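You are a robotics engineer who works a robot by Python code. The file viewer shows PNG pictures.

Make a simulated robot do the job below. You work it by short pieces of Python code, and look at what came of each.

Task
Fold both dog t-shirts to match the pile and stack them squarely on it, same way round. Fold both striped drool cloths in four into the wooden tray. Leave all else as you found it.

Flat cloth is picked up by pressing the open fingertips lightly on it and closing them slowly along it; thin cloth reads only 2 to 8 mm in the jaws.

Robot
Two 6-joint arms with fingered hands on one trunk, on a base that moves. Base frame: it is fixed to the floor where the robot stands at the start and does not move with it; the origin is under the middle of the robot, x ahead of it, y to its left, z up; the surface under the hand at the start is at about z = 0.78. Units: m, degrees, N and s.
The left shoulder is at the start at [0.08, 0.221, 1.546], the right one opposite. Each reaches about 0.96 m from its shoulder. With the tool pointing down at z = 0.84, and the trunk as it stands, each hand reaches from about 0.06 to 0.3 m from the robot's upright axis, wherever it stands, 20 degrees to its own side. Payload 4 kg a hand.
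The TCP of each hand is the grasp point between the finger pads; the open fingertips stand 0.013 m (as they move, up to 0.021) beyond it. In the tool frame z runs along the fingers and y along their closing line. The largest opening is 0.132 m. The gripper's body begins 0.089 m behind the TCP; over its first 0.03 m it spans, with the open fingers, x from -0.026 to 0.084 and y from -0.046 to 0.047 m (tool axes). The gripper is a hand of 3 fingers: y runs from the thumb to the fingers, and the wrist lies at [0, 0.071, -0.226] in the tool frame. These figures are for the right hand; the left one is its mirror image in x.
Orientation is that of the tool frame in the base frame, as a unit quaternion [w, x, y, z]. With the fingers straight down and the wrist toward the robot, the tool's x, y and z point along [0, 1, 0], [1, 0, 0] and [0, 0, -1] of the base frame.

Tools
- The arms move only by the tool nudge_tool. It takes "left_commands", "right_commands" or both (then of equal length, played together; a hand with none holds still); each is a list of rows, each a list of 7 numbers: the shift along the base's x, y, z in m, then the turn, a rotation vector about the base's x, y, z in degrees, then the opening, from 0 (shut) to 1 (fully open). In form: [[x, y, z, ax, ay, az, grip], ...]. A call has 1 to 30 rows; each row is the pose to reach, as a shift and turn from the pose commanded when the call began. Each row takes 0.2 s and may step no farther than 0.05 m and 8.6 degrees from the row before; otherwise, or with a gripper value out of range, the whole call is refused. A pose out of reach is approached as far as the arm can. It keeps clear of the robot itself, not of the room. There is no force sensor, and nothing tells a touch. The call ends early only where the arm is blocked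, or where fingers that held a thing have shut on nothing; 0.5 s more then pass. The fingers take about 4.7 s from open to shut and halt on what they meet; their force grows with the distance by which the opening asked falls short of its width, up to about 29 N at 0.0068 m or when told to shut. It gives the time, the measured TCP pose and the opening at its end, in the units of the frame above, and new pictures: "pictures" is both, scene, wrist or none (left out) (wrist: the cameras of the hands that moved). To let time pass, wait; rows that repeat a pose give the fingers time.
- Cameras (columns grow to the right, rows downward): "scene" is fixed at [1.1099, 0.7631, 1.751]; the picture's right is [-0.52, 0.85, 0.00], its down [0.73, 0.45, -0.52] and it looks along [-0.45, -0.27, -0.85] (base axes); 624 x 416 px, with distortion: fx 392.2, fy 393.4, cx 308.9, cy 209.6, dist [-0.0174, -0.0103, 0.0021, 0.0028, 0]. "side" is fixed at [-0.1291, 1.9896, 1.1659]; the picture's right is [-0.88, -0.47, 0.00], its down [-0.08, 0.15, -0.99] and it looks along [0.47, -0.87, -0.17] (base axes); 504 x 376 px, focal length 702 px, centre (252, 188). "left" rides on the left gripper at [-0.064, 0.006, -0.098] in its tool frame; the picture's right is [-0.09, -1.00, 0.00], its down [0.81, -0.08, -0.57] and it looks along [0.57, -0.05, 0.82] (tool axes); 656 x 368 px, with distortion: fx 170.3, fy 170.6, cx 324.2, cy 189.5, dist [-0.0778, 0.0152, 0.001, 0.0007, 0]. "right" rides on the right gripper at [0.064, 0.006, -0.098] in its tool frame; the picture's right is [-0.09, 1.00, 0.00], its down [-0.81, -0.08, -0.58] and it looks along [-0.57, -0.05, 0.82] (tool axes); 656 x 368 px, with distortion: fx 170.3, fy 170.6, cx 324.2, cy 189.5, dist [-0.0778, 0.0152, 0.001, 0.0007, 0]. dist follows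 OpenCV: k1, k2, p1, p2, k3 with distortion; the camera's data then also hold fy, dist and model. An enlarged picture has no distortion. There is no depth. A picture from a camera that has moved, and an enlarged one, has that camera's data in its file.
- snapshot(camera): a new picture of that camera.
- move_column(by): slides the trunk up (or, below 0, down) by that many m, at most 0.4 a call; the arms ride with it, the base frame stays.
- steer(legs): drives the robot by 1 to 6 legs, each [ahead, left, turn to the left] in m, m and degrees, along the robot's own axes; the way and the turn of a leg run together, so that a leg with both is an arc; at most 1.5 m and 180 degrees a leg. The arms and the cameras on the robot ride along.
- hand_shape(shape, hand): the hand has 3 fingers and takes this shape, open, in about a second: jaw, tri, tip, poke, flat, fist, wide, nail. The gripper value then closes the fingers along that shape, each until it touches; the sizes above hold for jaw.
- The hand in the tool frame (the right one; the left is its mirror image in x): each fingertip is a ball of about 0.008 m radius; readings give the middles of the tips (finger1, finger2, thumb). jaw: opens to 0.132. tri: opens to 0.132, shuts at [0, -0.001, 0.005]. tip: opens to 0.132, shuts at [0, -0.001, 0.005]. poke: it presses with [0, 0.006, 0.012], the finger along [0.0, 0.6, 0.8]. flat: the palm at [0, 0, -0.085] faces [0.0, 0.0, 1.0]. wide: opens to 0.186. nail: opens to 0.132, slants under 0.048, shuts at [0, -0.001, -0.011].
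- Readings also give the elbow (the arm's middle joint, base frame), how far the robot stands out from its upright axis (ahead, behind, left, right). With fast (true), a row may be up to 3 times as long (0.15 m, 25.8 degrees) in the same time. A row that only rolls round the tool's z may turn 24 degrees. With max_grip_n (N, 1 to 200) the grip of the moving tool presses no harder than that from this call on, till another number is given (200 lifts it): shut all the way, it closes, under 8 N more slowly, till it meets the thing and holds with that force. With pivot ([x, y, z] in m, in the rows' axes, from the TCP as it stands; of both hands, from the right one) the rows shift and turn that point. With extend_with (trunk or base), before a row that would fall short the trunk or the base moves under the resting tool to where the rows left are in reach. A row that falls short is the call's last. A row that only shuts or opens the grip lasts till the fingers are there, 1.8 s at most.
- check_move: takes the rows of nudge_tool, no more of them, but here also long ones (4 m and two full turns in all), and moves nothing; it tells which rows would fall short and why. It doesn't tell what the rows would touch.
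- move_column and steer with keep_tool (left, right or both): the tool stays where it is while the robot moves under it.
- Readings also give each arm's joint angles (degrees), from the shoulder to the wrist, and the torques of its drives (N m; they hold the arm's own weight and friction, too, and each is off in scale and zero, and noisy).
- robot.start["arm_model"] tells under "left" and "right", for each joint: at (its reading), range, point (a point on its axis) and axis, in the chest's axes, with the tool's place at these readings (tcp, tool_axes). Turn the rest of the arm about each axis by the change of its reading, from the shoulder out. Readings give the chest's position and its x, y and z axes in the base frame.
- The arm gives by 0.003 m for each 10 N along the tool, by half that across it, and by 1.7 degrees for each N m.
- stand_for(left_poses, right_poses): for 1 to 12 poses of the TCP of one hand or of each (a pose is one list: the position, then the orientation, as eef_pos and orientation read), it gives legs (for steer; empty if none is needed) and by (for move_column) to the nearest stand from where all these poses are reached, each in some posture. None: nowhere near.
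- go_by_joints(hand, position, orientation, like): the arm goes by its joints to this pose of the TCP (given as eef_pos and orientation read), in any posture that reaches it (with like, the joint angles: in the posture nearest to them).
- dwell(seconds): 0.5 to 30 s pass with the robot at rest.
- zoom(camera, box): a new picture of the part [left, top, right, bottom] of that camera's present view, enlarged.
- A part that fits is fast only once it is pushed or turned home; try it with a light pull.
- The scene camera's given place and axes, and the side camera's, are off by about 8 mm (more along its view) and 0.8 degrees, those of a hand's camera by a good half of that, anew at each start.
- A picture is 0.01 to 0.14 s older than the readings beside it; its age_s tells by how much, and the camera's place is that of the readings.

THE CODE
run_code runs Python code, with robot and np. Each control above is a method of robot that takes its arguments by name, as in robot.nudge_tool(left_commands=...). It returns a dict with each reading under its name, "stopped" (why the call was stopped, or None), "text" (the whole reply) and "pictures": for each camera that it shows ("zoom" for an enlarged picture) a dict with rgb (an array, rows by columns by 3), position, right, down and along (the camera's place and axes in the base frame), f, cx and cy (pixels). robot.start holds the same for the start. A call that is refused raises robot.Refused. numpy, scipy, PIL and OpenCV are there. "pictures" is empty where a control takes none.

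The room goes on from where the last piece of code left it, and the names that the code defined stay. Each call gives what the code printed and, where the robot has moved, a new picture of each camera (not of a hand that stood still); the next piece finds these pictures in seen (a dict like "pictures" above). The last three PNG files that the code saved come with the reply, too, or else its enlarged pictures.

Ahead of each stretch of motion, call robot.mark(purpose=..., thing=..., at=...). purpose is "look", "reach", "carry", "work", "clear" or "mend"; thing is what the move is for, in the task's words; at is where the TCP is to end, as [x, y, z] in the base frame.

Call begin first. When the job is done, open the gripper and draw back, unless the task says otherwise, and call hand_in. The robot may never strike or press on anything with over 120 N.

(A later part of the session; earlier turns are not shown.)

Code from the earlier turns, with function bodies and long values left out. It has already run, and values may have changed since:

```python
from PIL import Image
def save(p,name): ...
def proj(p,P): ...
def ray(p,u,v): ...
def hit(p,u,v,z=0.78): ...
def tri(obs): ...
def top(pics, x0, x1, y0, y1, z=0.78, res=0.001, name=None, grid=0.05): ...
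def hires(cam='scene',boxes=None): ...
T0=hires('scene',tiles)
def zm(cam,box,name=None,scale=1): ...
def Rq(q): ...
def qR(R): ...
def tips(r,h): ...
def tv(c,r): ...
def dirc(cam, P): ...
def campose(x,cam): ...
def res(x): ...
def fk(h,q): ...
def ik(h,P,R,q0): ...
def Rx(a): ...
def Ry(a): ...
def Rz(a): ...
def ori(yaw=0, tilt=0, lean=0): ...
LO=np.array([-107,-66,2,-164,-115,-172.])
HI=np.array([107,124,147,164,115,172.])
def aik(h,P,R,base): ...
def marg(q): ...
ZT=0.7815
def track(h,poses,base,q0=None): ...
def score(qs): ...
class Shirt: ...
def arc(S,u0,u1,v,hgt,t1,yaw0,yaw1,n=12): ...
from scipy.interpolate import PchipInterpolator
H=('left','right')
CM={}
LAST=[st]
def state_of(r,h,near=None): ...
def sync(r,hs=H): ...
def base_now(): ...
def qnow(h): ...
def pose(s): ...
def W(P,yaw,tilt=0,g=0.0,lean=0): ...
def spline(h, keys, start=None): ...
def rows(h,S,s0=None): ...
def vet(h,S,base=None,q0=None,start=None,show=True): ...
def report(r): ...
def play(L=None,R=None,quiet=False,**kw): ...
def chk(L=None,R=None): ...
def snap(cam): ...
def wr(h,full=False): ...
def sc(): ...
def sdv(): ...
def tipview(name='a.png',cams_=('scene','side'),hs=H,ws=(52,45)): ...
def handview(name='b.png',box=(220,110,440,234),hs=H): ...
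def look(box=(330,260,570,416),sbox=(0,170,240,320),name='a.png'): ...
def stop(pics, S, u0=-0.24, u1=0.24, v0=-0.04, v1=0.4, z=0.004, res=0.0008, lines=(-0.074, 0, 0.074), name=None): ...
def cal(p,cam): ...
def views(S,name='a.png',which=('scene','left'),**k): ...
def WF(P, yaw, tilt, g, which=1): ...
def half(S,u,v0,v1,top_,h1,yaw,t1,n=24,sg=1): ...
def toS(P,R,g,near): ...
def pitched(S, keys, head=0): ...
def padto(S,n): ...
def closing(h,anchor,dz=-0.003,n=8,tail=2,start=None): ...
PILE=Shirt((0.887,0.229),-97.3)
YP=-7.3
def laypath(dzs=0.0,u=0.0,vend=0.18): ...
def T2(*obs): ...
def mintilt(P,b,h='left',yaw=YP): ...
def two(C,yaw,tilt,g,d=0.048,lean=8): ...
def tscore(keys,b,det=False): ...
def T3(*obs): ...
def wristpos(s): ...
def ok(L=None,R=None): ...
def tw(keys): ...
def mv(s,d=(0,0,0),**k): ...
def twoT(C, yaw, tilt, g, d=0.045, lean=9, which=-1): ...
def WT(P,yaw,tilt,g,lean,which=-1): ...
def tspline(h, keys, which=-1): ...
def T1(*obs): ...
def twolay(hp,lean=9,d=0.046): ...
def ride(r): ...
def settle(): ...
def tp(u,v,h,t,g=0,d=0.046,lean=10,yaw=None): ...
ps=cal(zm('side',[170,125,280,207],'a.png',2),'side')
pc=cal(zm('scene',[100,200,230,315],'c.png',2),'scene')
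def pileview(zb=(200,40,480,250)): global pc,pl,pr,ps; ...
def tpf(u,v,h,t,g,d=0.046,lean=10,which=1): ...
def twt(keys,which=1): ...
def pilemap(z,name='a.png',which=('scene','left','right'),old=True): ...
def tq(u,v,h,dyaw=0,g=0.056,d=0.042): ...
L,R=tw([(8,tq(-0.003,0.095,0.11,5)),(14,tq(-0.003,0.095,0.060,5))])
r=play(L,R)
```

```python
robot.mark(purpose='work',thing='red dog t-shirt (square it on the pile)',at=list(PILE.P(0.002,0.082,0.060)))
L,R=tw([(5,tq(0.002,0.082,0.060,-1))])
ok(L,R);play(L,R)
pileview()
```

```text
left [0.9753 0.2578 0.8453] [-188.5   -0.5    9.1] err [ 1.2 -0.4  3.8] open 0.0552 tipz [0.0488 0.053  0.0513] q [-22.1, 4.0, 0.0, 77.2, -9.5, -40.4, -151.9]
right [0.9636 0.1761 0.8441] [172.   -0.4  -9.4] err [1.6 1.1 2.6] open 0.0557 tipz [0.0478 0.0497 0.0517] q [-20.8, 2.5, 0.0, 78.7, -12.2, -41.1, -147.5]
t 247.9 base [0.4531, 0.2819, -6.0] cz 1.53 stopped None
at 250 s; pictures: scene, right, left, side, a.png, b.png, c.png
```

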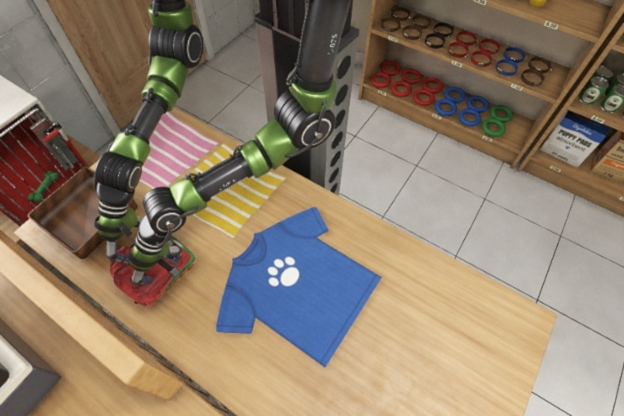

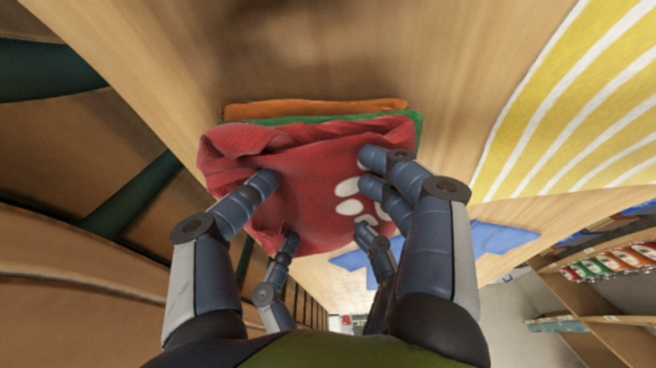

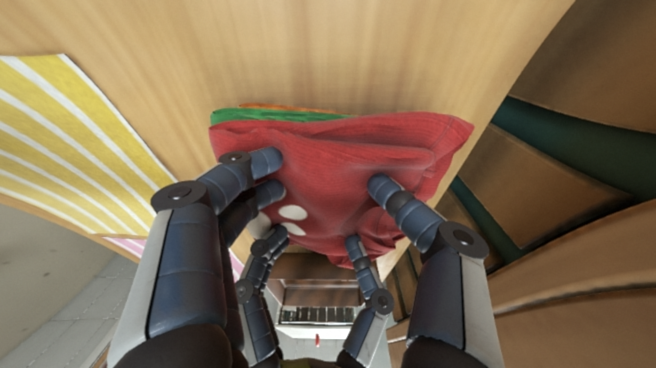

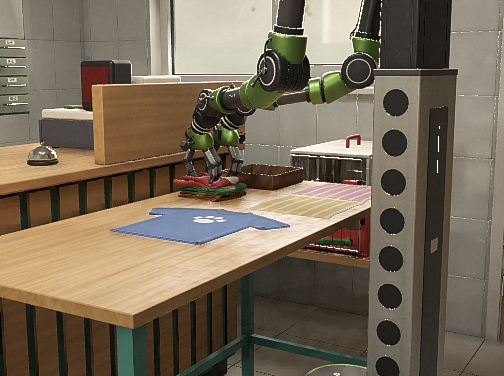

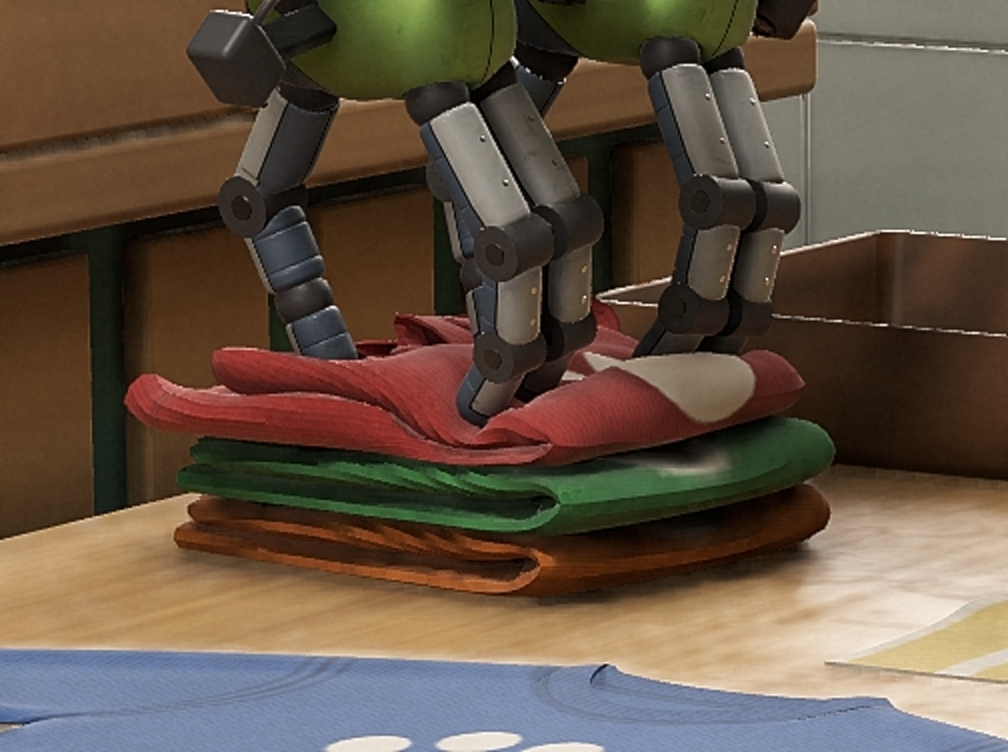

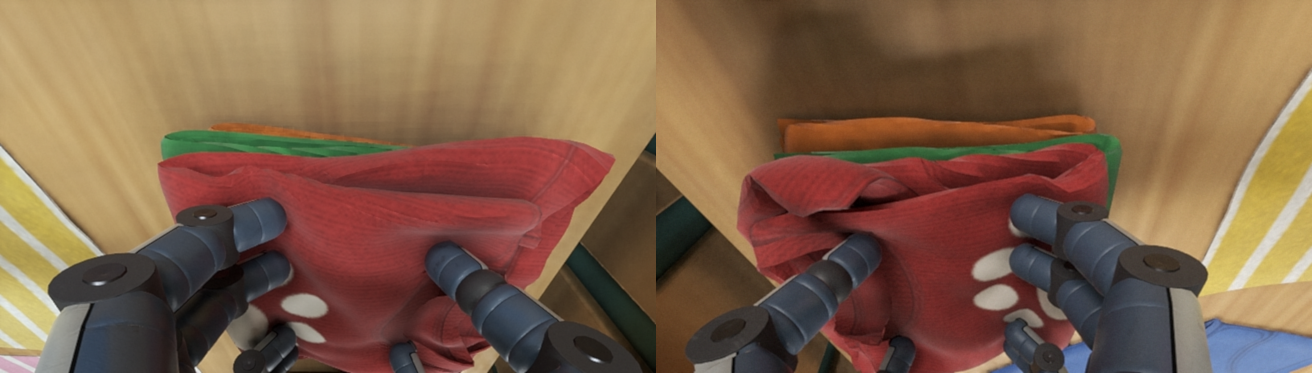

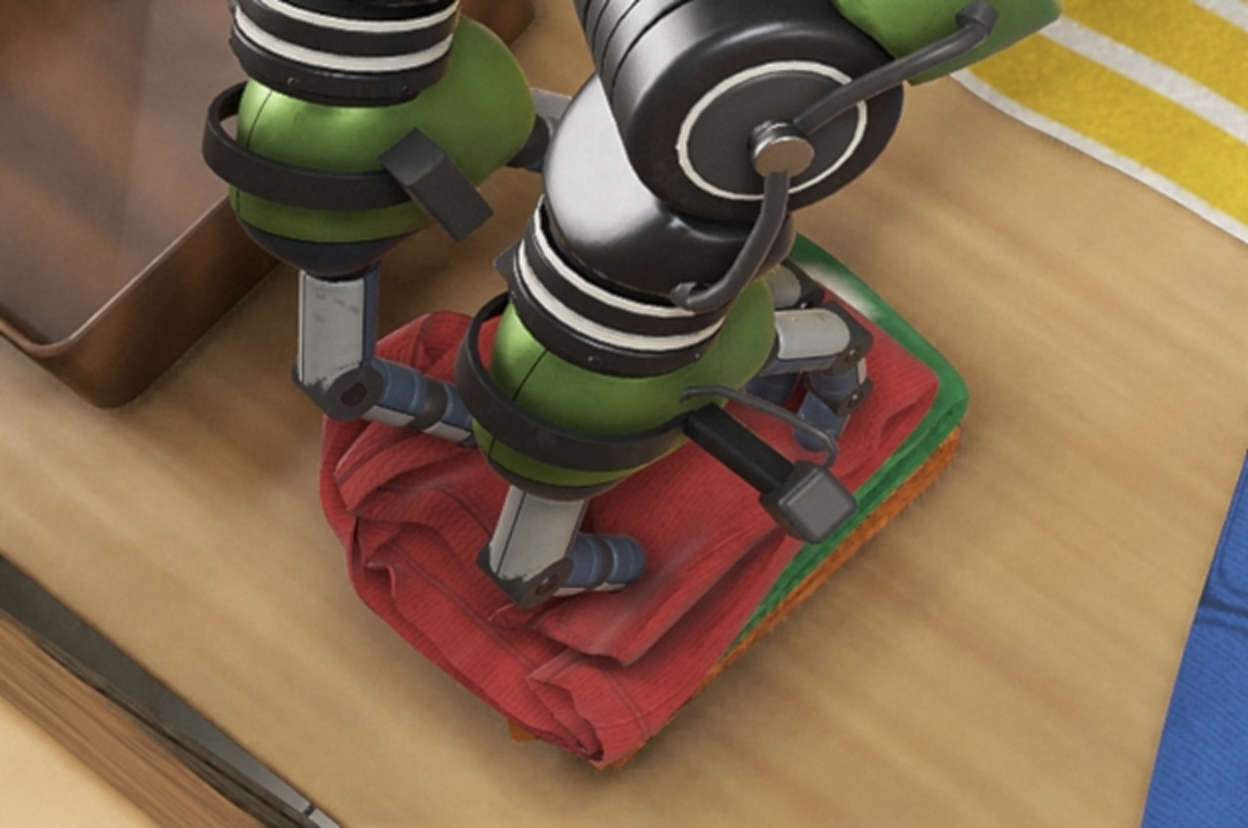

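```python
robot.mark(purpose='clear',thing='red dog t-shirt',at=list(PILE.P(0.0,0.06,0.17)))
L,R=tw([(3,tq(0.002,0.082,0.090,-1)),(7,tq(0.0,0.055,0.17,-1,d=0.05))])
ok(L,R);play(L,R)
pileview()
pilemap(0.056,'b.png')
```

```text
left [0.9483 0.2721 0.9532] [-188.3   -0.5    9.1] err [-0.5  0.6  1.7] open 0.0563 tipz [0.1563 0.1609 0.1592] q [-22.2, -2.5, 0.0, 102.6, -7.2, -59.2, -155.4]
right [0.9347 0.1733 0.9529] [171.9  -0.2  -9.2] err [0.4 0.8 1.4] open 0.0557 tipz [0.1567 0.1585 0.1604] q [-21.6, -3.5, 0.0, 103.6, -9.9, -59.9, -151.1]
t 252.6 base [0.4531, 0.2819, -6.0] cz 1.53 stopped None
at 253 s; pictures: scene, right, left, side, a.png, c.png, b.png
```

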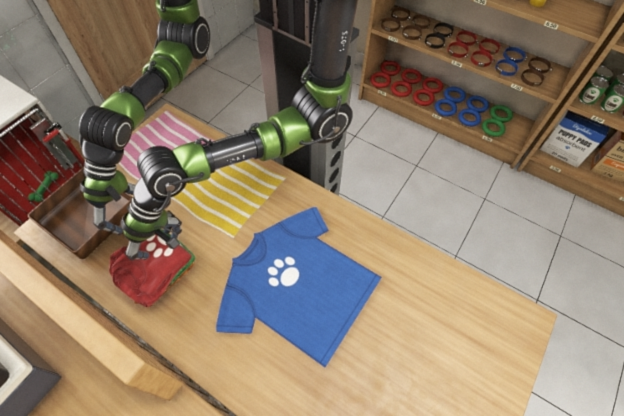

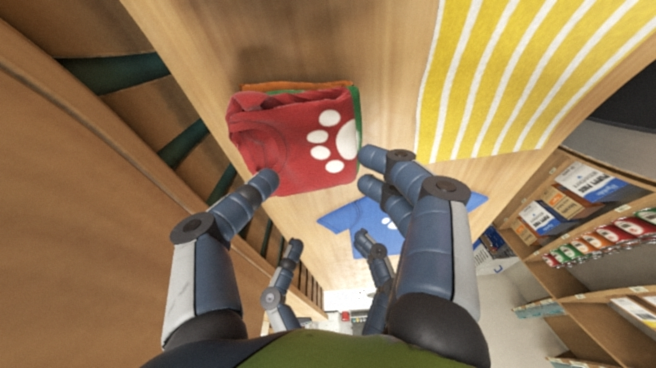

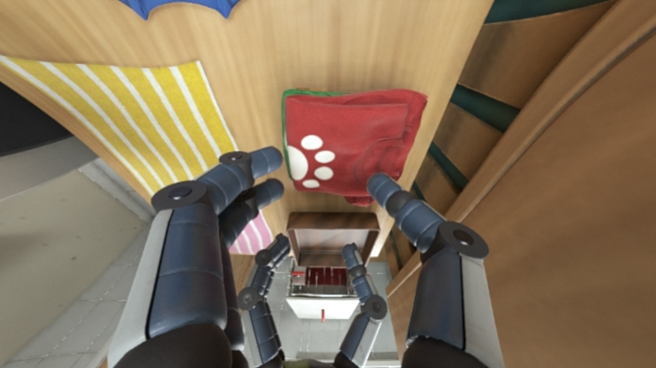

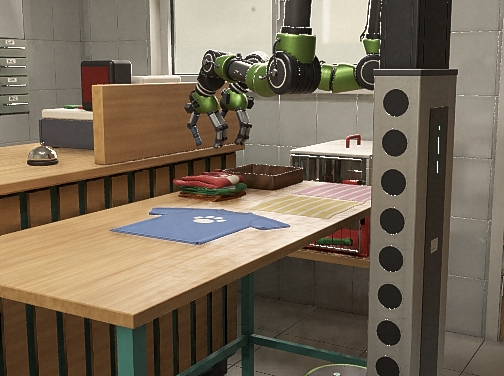

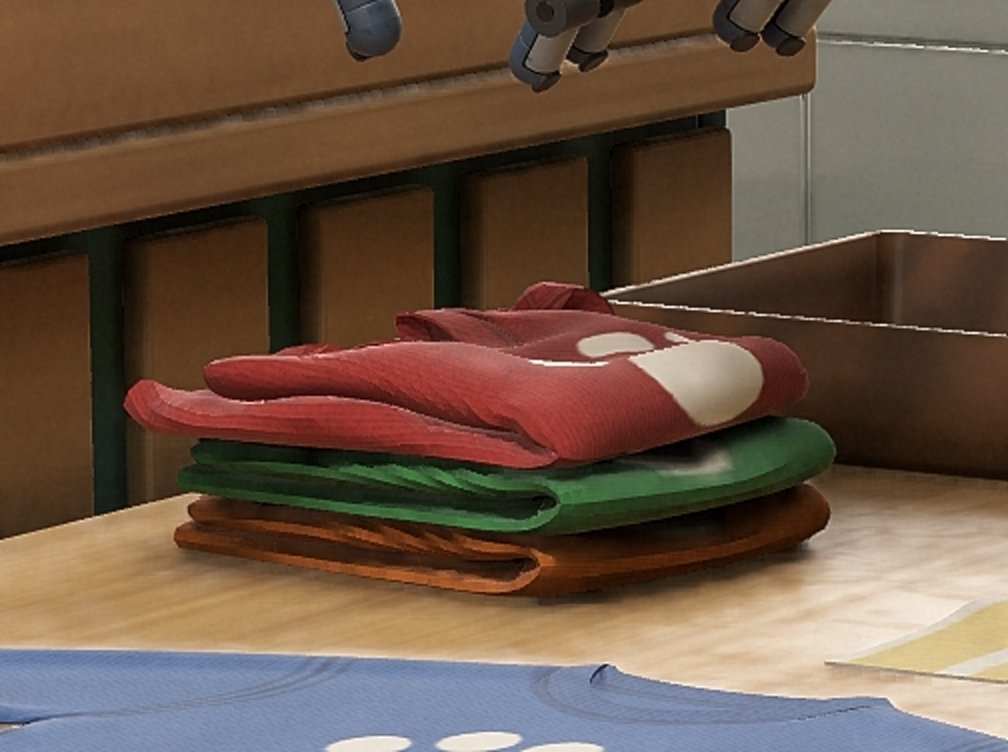

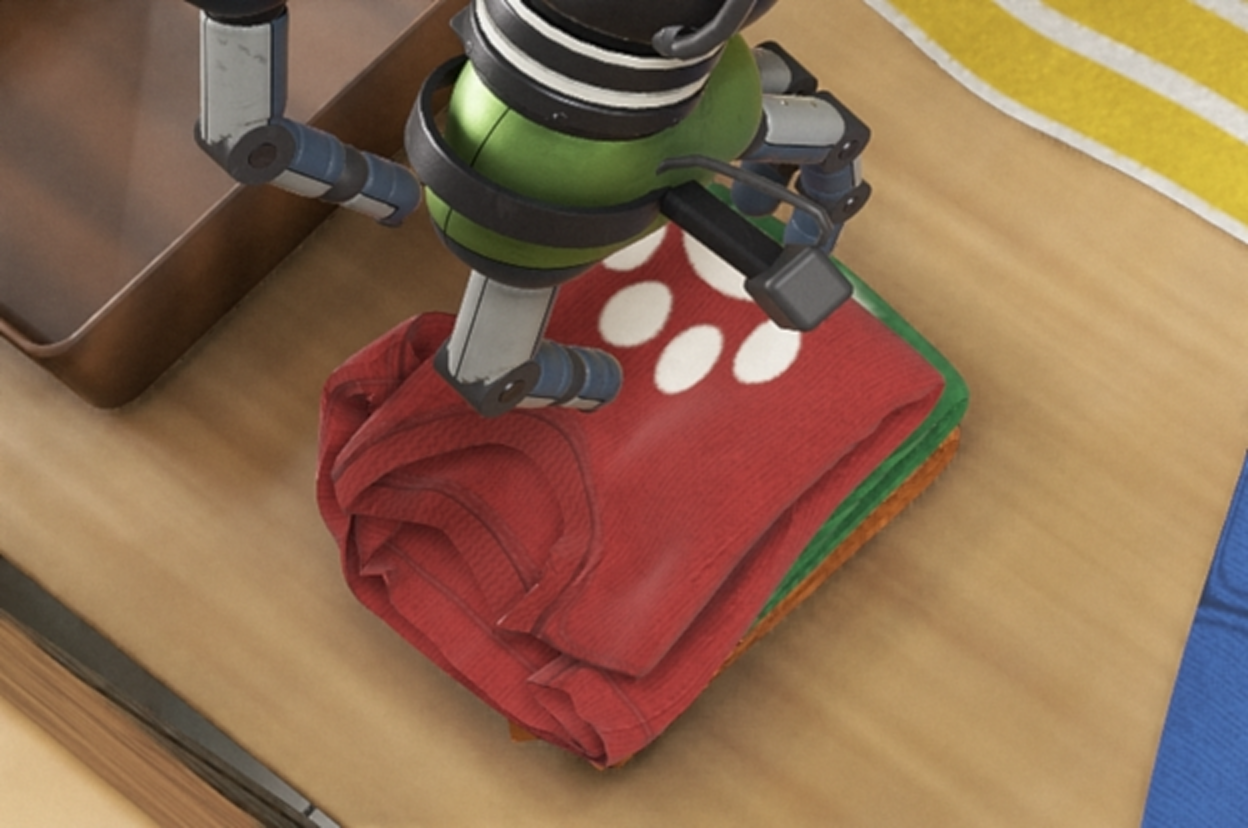

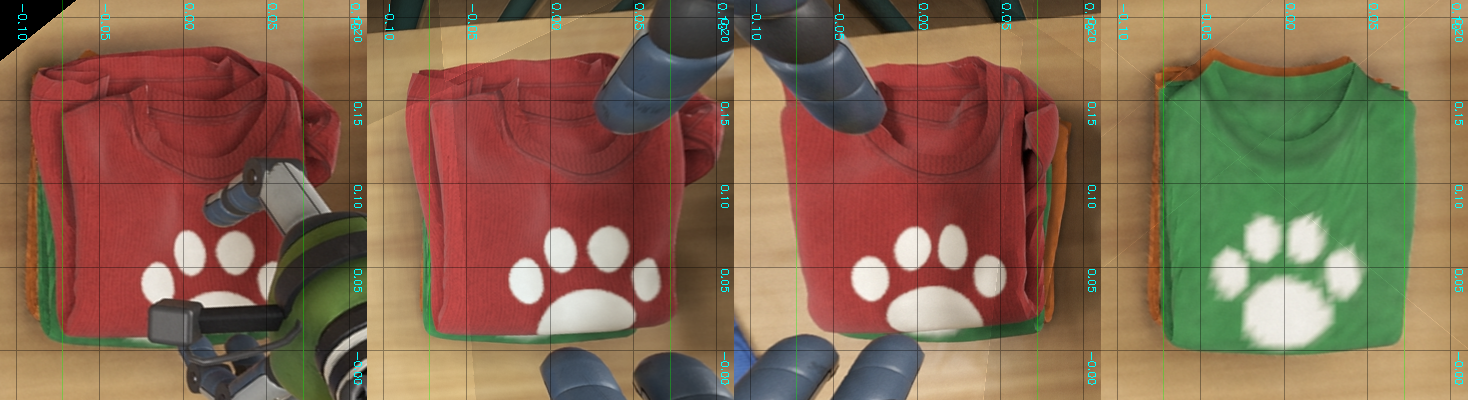

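```python
import linecache
ks=[k for k in linecache.cache if not k.startswith('/usr') and 'site-packages' not in k]
print(ks[:80])
print(tq.__code__.co_filename, play.__code__.co_filename)
Image.fromarray(robot.start['pictures']['scene']['rgb']).resize((1248,832)).save('a.png')
```

```text
['code0', 'code1', 'code2', 'code3', 'code4', 'code5', 'code6', 'code7', 'code8', 'code9', 'code10', 'code11', 'code12', 'code13', 'code14', 'code15', 'code16', 'code17', 'code18', 'code19', 'code20', 'code21', 'code22', 'code23', 'code24', 'code25', 'code26', 'code27', 'code28', 'code29', 'code30', 'code31', 'code32', 'code33', 'code34', 'code35', 'code36', 'code37', 'code38', 'code39', 'code40', 'code41', 'code42', 'code43', 'code44', 'code45', 'code46', 'code47', 'code48', 'code49', 'code50', 'code51', 'code52', 'code53', 'code54', 'code55', 'code56', 'code57', 'code58', 'code59', 'code60', 'code61', 'code62', 'code63', 'code64', 'code65', 'code66', 'code67', 'code68', 'code69', 'code70', 'code71', 'code72', 'code73', 'code74', 'code75', 'code76', 'code77', 'code78', 'code79']
code84 code11
at 253 s; pictures: a.png
```

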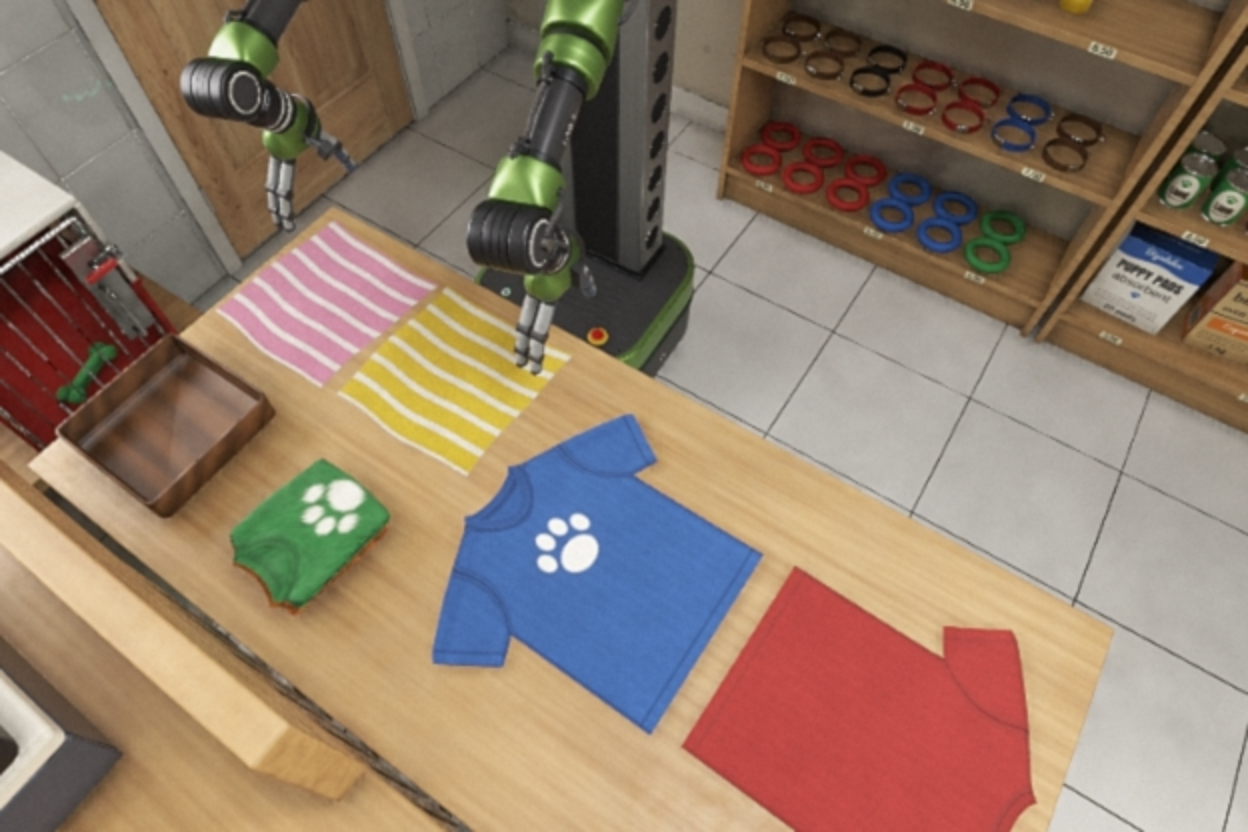

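```python
print(LO,HI, LAST[0]['stands out'])
BLUE=Shirt((0.8155,0.7255),176.9)
S1=sc()
stop(S1,BLUE,res=0.0006,name='a.png')
# feasibility map for the right hand, yaw 178, lateral 0.11 inward
for cz in (1.53,1.6,1.68):
    print('cz',cz)
    for hgt in (0.42,0.33,0.25,0.12,0.012):
        row=[]
        for r_ in (0.2,0.25,0.3,0.35,0.4,0.45,0.5,0.55,0.6,0.65,0.7):
            okt=[]
            for t in range(20,-91,-10):
                q=track('right',[pose(W([r_,-0.11,ZT+hgt],177,t))],(0,0,0,cz))
                if q is not None:
                    o,_=aik('right',*pose(W([r_,-0.11,ZT+hgt],177,t)),(0,0,0,cz))
                    if max(score(np.array([x])) for x in o if abs(x[3])<100 or True)>2: okt.append(t)
            row.append('%d..%d'%(okt[0],okt[-1]) if okt else '-')
        print(hgt,row)
```

```text
[-107.  -66.    2. -164. -115. -172.] [107. 124. 147. 164. 115. 172.] [0.56, 0.29, 0.31, 0.31]
cz 1.53
0.42 ['-', '-', '-60..-90', '-60..-90', '0..-90', '0..-90', '10..-90', '10..-90', '20..-90', '20..-90', '20..-90']
0.33 ['-', '-40..-40', '20..-90', '20..-90', '20..-90', '20..-90', '20..-90', '20..-90', '20..-90', '20..-90', '20..-90']
0.25 ['20..-20', '20..-40', '20..-80', '20..-90', '20..-90', '20..-90', '20..-90', '20..-90', '20..-90', '20..-90', '20..-90']
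0.12 ['20..-20', '20..-40', '20..-70', '20..-80', '20..-80', '20..-80', '20..-80', '20..-80', '20..-70', '20..-70', '0..-60']
0.012 ['20..-20', '20..-40', '20..-60', '20..-60', '20..-60', '20..-60', '20..-50', '20..-50', '10..-40', '-10..-30', '-']
cz 1.6
0.42 ['-', '-40..-40', '-40..-90', '10..-90', '10..-90', '20..-90', '20..-90', '20..-90', '20..-90', '20..-90', '20..-90']
0.33 ['20..-20', '20..-40', '20..-80', '20..-90', '20..-90', '20..-90', '20..-90', '20..-90', '20..-90', '20..-90', '20..-90']
0.25 ['20..-20', '20..-40', '20..-70', '20..-90', '20..-90', '20..-90', '20..-90', '20..-90', '20..-80', '20..-80', '10..-70']
0.12 ['20..-20', '20..-40', '20..-70', '20..-70', '20..-70', '20..-70', '20..-60', '20..-60', '20..-50', '0..-50', '-20..-30']
0.012 ['20..-20', '20..-40', '20..-40', '20..-40', '20..-40', '20..-40', '10..-30', '0..-20', '-', '-', '-']
cz 1.68
0.42 ['20..-20', '20..-40', '20..-90', '20..-90', '20..-90', '20..-90', '20..-90', '20..-90', '20..-90', '20..-90', '20..-90']
0.33 ['20..-20', '20..-40', '20..-70', '20..-90', '20..-90', '20..-90', '20..-90', '20..-90', '20..-80', '20..-80', '10..-70']
0.25 ['20..-20', '20..-40', '20..-70', '20..-80', '20..-80', '20..-80', '20..-70', '20..-70', '20..-70', '10..-60', '0..-50']
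0.12 ['20..-20', '20..-40', '20..-50', '20..-50', '20..-50', '20..-40', '20..-40', '10..-30', '-10..-20', '-', '-']
0.012 ['20..-20', '20..-20', '20..-20', '10..-10', '-', '-', '-', '-', '-', '-', '-']
at 253 s; pictures: a.png
```

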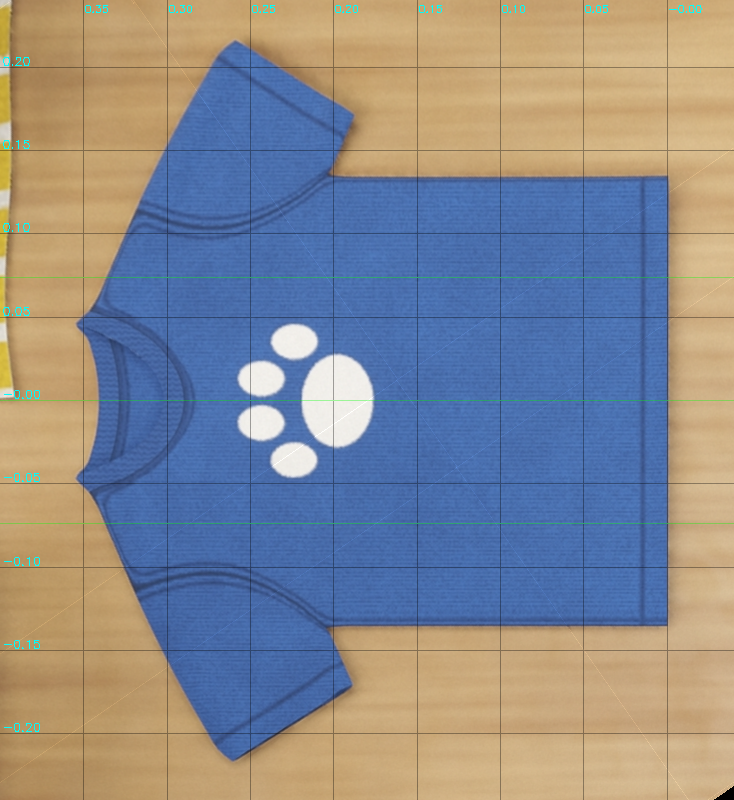

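```python
YB_=BLUE.ang
BF=Shirt((0.795,0.795),YB_)
def sd(S,uL,hL,uR,hR,tL,tR,gL=0,gR=0,dyL=0,dyR=0,vL=0.025,vR=0.248,lL=0,lR=0):
    return W(S.P(uL,vL,hL),S.ang-360+dyL,tL,gL,lL),W(S.P(uR,vR,hR),S.ang+dyR,tR,gR,lR)
def path():
    return [sd(BLUE,0.122,0.0125,0.192,0.0125,0,0,0.028,0.032),sd(BLUE,0.102,0.04,0.135,0.09,-3,-5),
      sd(BF,0.165,0.18,0.185,0.245,-15,-25),sd(BF,0.205,0.338,0.205,0.405,-30,-42),sd(BF,0.155,0.30,0.15,0.367,-25,-32),
      sd(BF,0.07,0.225,0.055,0.29,-15,-15),sd(BF,-0.02,0.135,-0.035,0.20,-12,-8),sd(BF,-0.075,0.05,-0.085,0.117,-15,-10),sd(BF,-0.055,0.026,-0.005,0.04,-30,-30)]
res=[]
for bx in (0.22,0.24,0.26,0.28,0.30):
  for by in (0.62,0.64,0.66,0.68):
    for cz in (1.55,1.57,1.59,1.61):
        res.append((round(tscore(path(),(bx,by,-3,cz)),1),bx,by,cz))
res.sort(reverse=True);print(res[:10])
b=(res[0][1],res[0][2],-3,res[0][3]);print(tscore(path(),b,True))
```

```text
[(np.float64(6.3), 0.3, 0.66, 1.59), (np.float64(6.2), 0.28, 0.66, 1.59), (np.float64(6.0), 0.3, 0.66, 1.61), (np.float64(5.3), 0.26, 0.66, 1.59), (np.float64(5.2), 0.26, 0.68, 1.59), (np.float64(5.0), 0.28, 0.68, 1.59), (np.float64(4.9), 0.3, 0.68, 1.59), (np.float64(4.6), 0.22, 0.66, 1.57), (np.float64(4.4), 0.3, 0.68, 1.61), (np.float64(4.4), 0.24, 0.66, 1.57)]
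[(array([36., 18.,  8., 22., 43., 21.]), np.float64(12.0), array([-119.,  -30.])), (array([17., 27.,  6., 50., 23., 21.]), np.float64(21.0), array([-132.,  -51.]))]
at 253 s; pictures: none, as the robot has not moved
```

```python
def jp(keys,b):
    for i,h in enumerate(H):
        ks=np.array([k[i] for k in keys]);S=PchipInterpolator(np.arange(len(ks)),ks)(np.linspace(0,len(ks)-1,4*(len(ks)-1)+1))
        q=track(h,[pose(s) for s in S],b)
        print(h);print(None if q is None else q[::4].round().astype(int))
jp(path(),(0.28,0.66,-3,1.59))
def path():
    return [sd(BLUE,0.122,0.0125,0.192,0.0125,0,0,0.028,0.032),sd(BLUE,0.102,0.04,0.135,0.09,-3,-5),
      sd(BF,0.165,0.18,0.185,0.245,-8,-12),sd(BF,0.205,0.338,0.205,0.405,-15,-25),sd(BF,0.155,0.30,0.15,0.367,-10,-15),
      sd(BF,0.07,0.225,0.055,0.29,-3,-3),sd(BF,-0.02,0.135,-0.035,0.20,0,0),sd(BF,-0.075,0.05,-0.085,0.117,-3,-3),sd(BF,-0.055,0.026,-0.005,0.04,-20,-20)]
res=[]
for bx in (0.22,0.24,0.26,0.28,0.30,0.32):
  for by in (0.62,0.64,0.66,0.68):
    for cz in (1.55,1.57,1.59,1.61,1.63):
        res.append((round(float(tscore(path(),(bx,by,-3,cz))),1),bx,by,cz))
res.sort(reverse=True);print(res[:10])
b=(res[0][1],res[0][2],-3,res[0][3]);jp(path(),b)
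```

```text
left
[[ -30   -4   65  -38  -31 -122]
 [ -29   -5   71  -38  -33 -124]
 [ -31  -33  113  -44  -38 -124]
 [ -60  -47  139  -66  -62 -103]
 [ -36  -39  132  -49  -45 -124]
 [ -20  -21  114  -24  -42 -150]
 [ -14   -4   85  -22  -31 -153]
 [ -12   10   51  -57  -12 -117]
 [ -15    8   40 -146  -26  -26]]
right
[[ -20  -18   78  -31  -25 -136]
 [ -17  -19   92  -23  -32 -148]
 [ -59  -34  121  -63  -60 -101]
 [ -82  -39  141  -81  -84 -103]
 [ -54  -33  137  -61  -62 -117]
 [ -29  -15  120  -28  -57 -146]
 [ -21    0   92  -21  -48 -152]
 [ -19   10   66  -29  -30 -142]
 [ -28    0   53 -117  -30  -49]]
[(4.1, 0.32, 0.66, 1.63), (3.9, 0.32, 0.64, 1.63), (3.1, 0.3, 0.64, 1.61), (2.9, 0.28, 0.64, 1.61), (2.7, 0.32, 0.68, 1.63), (2.7, 0.32, 0.64, 1.61), (2.3, 0.32, 0.62, 1.63), (2.2, 0.3, 0.64, 1.63), (2.2, 0.28, 0.66, 1.61), (2.0, 0.26, 0.64, 1.59)]
left
[[ -35   -4   57  -51  -28 -104]
 [ -34   -6   64  -50  -30 -108]
 [ -35  -34  109  -41  -41 -122]
 [ -57  -46  138  -49  -65 -113]
 [ -34  -37  130  -33  -54 -136]
 [ -20  -20  110  -18  -50 -154]
 [ -14   -3   80  -15  -39 -158]
 [ -13   14   42  -33  -16 -139]
 [ -16    9   35 -137  -20  -33]]
right
[[ -24  -18   70  -49  -20 -114]
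 [ -19  -21   86  -33  -26 -135]
 [ -57  -34  119  -49  -62 -107]
 [ -80  -39  143  -64  -87 -107]
 [ -51  -32  138  -43  -70 -127]
 [ -28  -15  117  -21  -64 -149]
 [ -21   -1   89  -17  -51 -153]
 [ -19   10   61  -25  -32 -144]
 [ -28    0   50 -104  -25  -59]]
at 253 s; pictures: none, as the robot has not moved
```

```python
def leg_to(x,y,hd):
    b=base_now();t=hd-b[2];d=Rz(-(b[2]+t/2))@np.array([x-b[0],y-b[1],0]);return [float(d[0]),float(d[1]),float(t)]
robot.mark(purpose='reach',thing='blue dog t-shirt, near sleeve and hem corner',at=BLUE.P(0.192,0.248,0.012).tolist())
lg=leg_to(0.28,0.65,-3);print(lg)
r=robot.steer(legs=[lg]);sync(r);report(r)
r=robot.move_column(by=0.07);sync(r);report(r)
for h in H: CM[h][6]=0.056
print(CM)
```

```text
[-0.20144718360662414, 0.3533840010766745, 3.0]
left [0.775  0.6711 0.9537] [-185.2   -0.5    9.2] err [0. 0. 0.] open 0.0563 tipz [0.1568 0.1614 0.1597] q [-22.2, -2.5, 0.0, 102.6, -7.2, -59.2, -155.4]
right [0.7666 0.5718 0.9534] [175.1  -0.3  -9.2] err [0. 0. 0.] open 0.0557 tipz [0.1571 0.159  0.1609] q [-21.7, -3.6, 0.0, 103.7, -9.9, -59.9, -151.0]
t 255.7 base [0.2792, 0.6497, -2.8] cz 1.53 stopped None
left [0.7754 0.6698 1.0104] [-185.2   -0.5    9.1] err [0. 0. 0.] open 0.0563 tipz [0.2135 0.2181 0.2163] q [-22.2, -2.5, 0.0, 102.5, -7.2, -59.1, -155.3]
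right [0.7671 0.5703 1.01  ] [175.1  -0.3  -9.2] err [0. 0. 0.] open 0.0557 tipz [0.2137 0.2156 0.2175] q [-21.6, -3.6, 0.0, 103.6, -9.9, -59.9, -151.1]
t 256.9 base [0.2791, 0.6496, -2.8] cz 1.5877 stopped None
{'left': array([ 7.75400000e-01,  6.69800000e-01,  1.01040000e+00, -1.85159828e+02,
       -4.94420666e-01,  9.14847536e+00,  5.60000000e-02]), 'right': array([ 7.67100000e-01,  5.70300000e-01,  1.01000000e+00,  1.75069029e+02,
       -3.35626185e-01, -9.18473551e+00,  5.60000000e-02])}
at 257 s; pictures: scene, right, left, side
```

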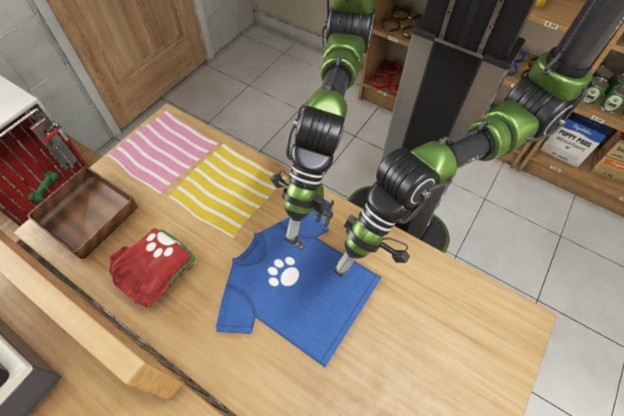

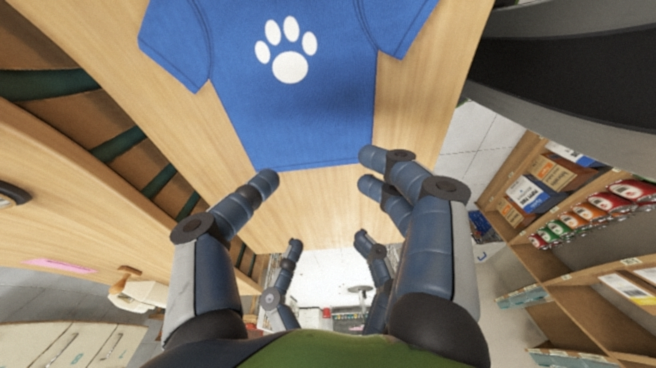

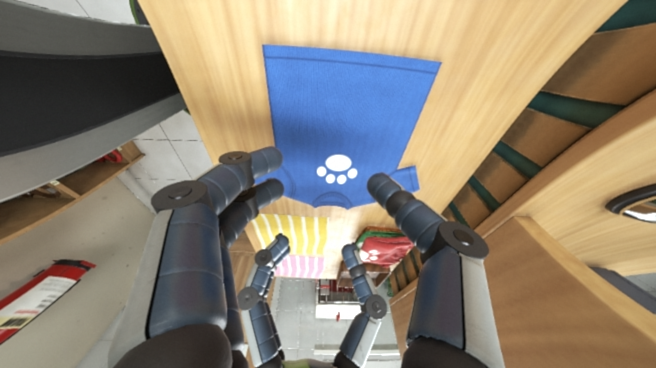

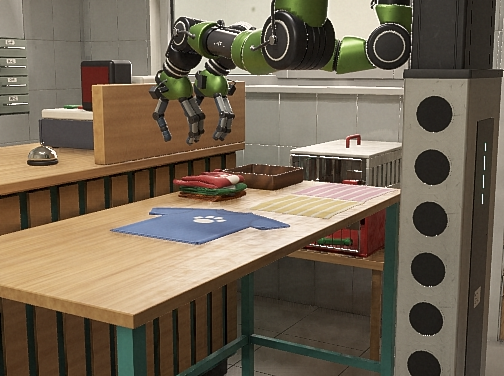

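```python
r=robot.snapshot(camera='side');print([k for k in r.keys()]);print(r['text'][:1500])
views(BLUE,'a.png',('left','right'))
```

```text
['stopped', 'text', 'taken', 'pictures']
taken
at 257 s; pictures: a.png
```

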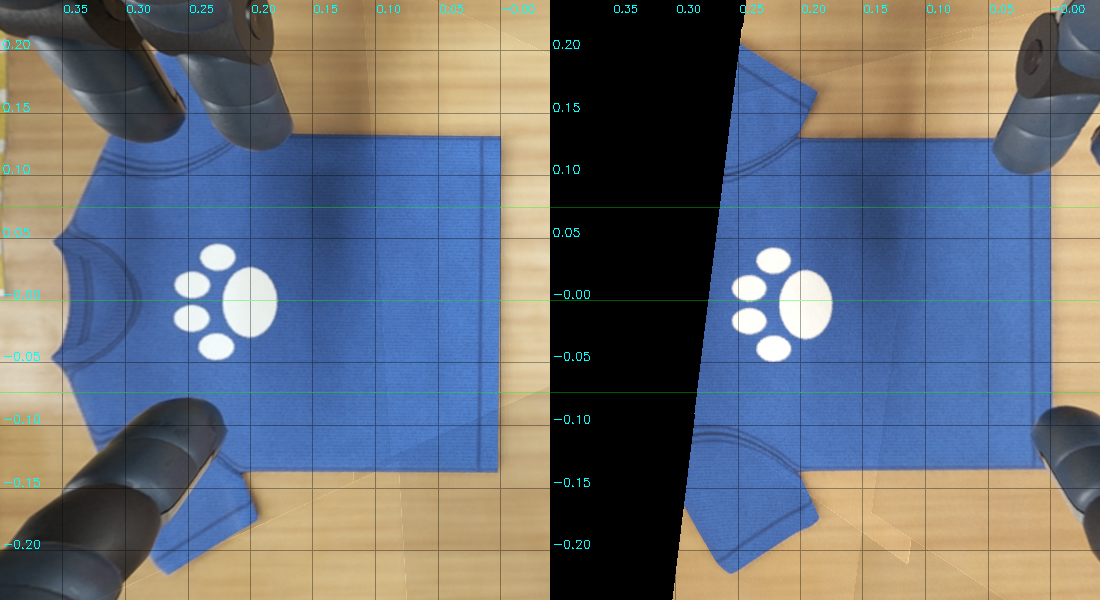

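```python
L,R=tw([(9,sd(BLUE,0.115,0.075,0.18,0.075,0,0,0.03,0.034,vL=0.03,vR=0.24)),(14,sd(BLUE,0.121,0.032,0.191,0.032,0,0,0.028,0.032))])
vet('left',L);vet('right',R);ok(L,R);r=play(L,R)
handview('a.png');print(base_now())
```

```text
left step 0.026 1.6 margin [ 78.  58.  46. 131.  56.  16.] min|q5| 34.0 dq 4.0 end [ -29.   -6.   72.  -33.  -34. -129.]
right step 0.034 1.6 margin [ 84.  45.  44. 134.  56.  21.] min|q5| 30.0 dq 4.0 end [ -22.  -19.   84.  -30.  -30. -136.]
left [0.6934 0.7072 0.8143] [-183.2   -0.2   -0. ] err [0.1 0.1 0.8] open 0.0283 tipz [0.019  0.0188 0.0205] q [-29.3, -6.8, 0.0, 73.4, -33.2, -34.8, -128.8]
right [0.612  0.4888 0.8141] [176.9  -0.2  -0. ] err [0.6 0.6 0.6] open 0.0325 tipz [0.0192 0.0198 0.0202] q [-22.6, -19.9, 0.0, 84.3, -30.2, -29.9, -135.4]
t 260.2 base [0.2791, 0.6496, -2.8] cz 1.5875 stopped None
(0.2791, 0.6496, -2.8, 1.5875)
at 260 s; pictures: scene, right, left, side, a.png
```

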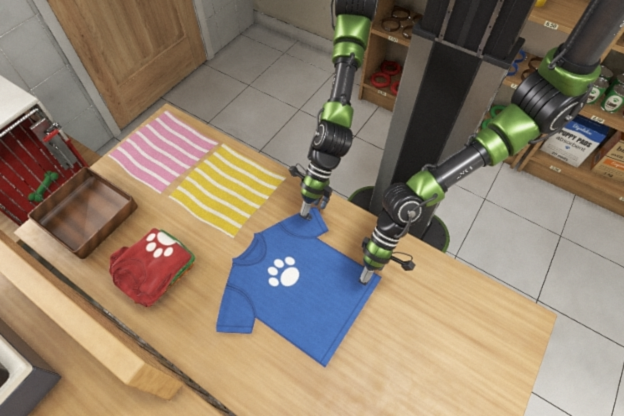

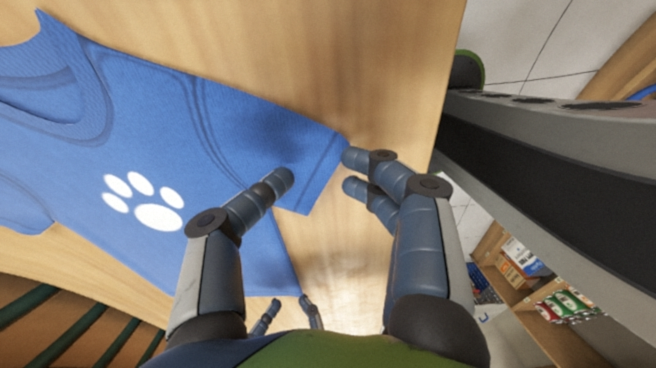

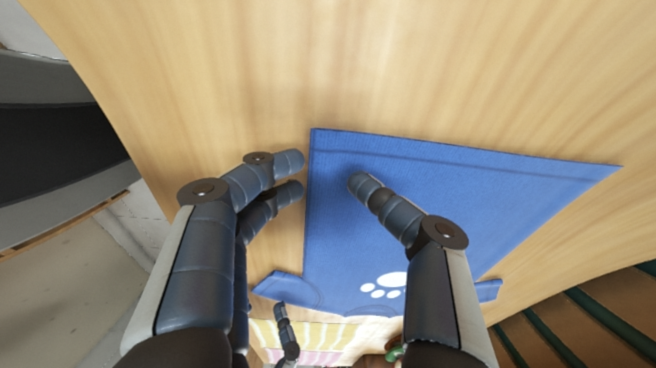

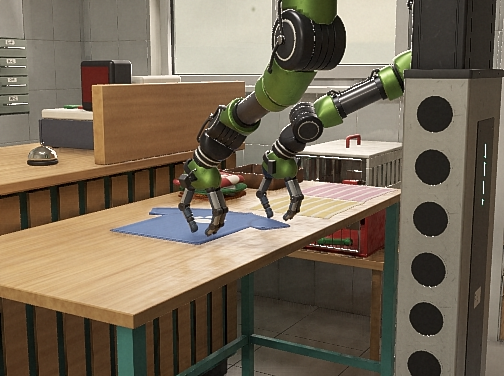

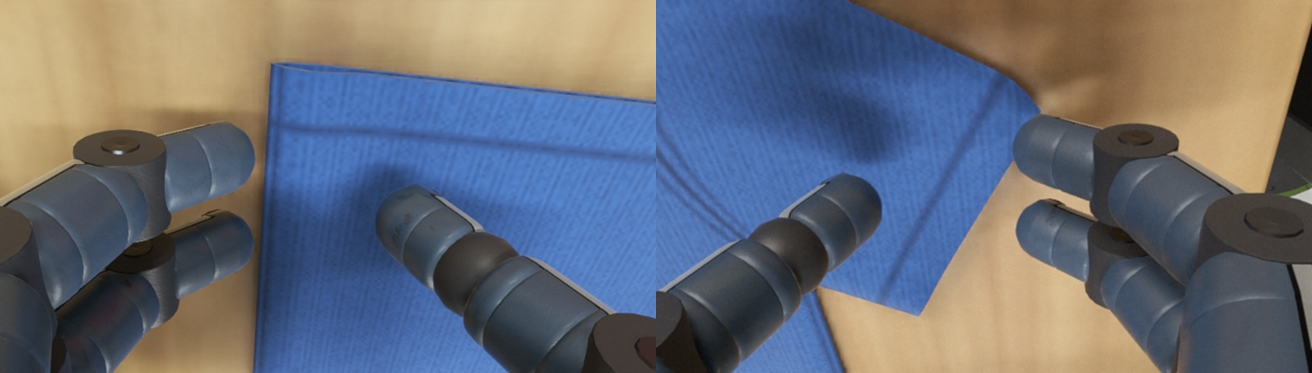

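```python
L,R=tw([(5,sd(BLUE,0.121,0.012,0.193,0.012,0,0,0.028,0.032,vR=0.246))])
L=np.vstack([L,closing('left',1,start=L[-1])]);R=np.vstack([R,closing('right',1,start=R[-1])])
r=play(L,R)
for h in H: print(r[h+'_fingertips'],BLUE.uv(CM[h]))
handview('a.png')
robot.mark(purpose='work',thing='blue dog t-shirt, turn it print down',at=BF.P(0.205,0.246,0.405).tolist())
L,R=tw([(3,sd(BLUE,0.098,0.018,0.157,0.045,0,-2,vR=0.246)),(7,sd(BLUE,0.105,0.05,0.135,0.10,-3,-6,vL=0.02,vR=0.241))])
vet('left',L);vet('right',R);ok(L,R);r=play(L,R)
handview('b.png',box=(150,60,510,262));look(box=(190,170,430,330),sbox=(90,130,330,290),name='c.png')
```

```text
left [0.7146 0.7064 0.7922] [-183.2   -0.2   -0. ] err [-0.2  0.5  1.7] open 0.0082 tipz [-0.0005  0.0004  0.0024] q [-27.3, -1.6, 0.0, 63.6, -35.8, -30.0, -126.8]
right [0.6325 0.4896 0.7929] [ 1.768e+02 -1.000e-01  1.000e-01] err [-0.4  0.6  2.4] open 0.0082 tipz [0.0009 0.0012 0.0035] q [-20.9, -15.2, 0.0, 76.6, -31.5, -26.7, -134.8]
t 263.4 base [0.2791, 0.6496, -2.9] cz 1.5877 stopped None
[[-0.0125, 0.0068, 0.0032], [0.0125, 0.0058, 0.0023], [0.0001, -0.0051, 0.0003]] [0.0995 0.025 ]
[[0.0114, 0.0086, 0.0025], [-0.0126, 0.0073, 0.0022], [-0.0004, -0.0041, -0.0001]] [0.1695 0.246 ]
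left step 0.011 1.0 margin [ 80.  59.  60. 128.  81.  42.] min|q5| 29.0 dq 4.0 end [ -27.   -7.   76.  -34.  -34. -130.]
right step 0.02 1.3 margin [ 86.  47.  53. 132.  81.  30.] min|q5| 26.0 dq 4.0 end [ -21.  -19.   94.  -27.  -34. -142.]
left [0.7096 0.7117 0.832 ] [-183.2   -3.    -0.2] err [0.  0.5 0.5] open 0.008 tipz [0.039  0.0399 0.0425] q [-28.0, -7.7, 0.0, 76.9, -34.2, -34.5, -129.9]
right [0.6675 0.4927 0.8823] [ 1.768e+02 -5.800e+00  1.000e-01] err [-0.2  0.5  0.8] open 0.0078 tipz [0.0895 0.0899 0.0933] q [-21.1, -19.4, 0.0, 95.1, -27.5, -35.1, -141.7]
t 265.5 base [0.2791, 0.6496, -2.9] cz 1.5876 stopped None
at 265 s; pictures: scene, right, left, side, a.png, b.png, c.png
```

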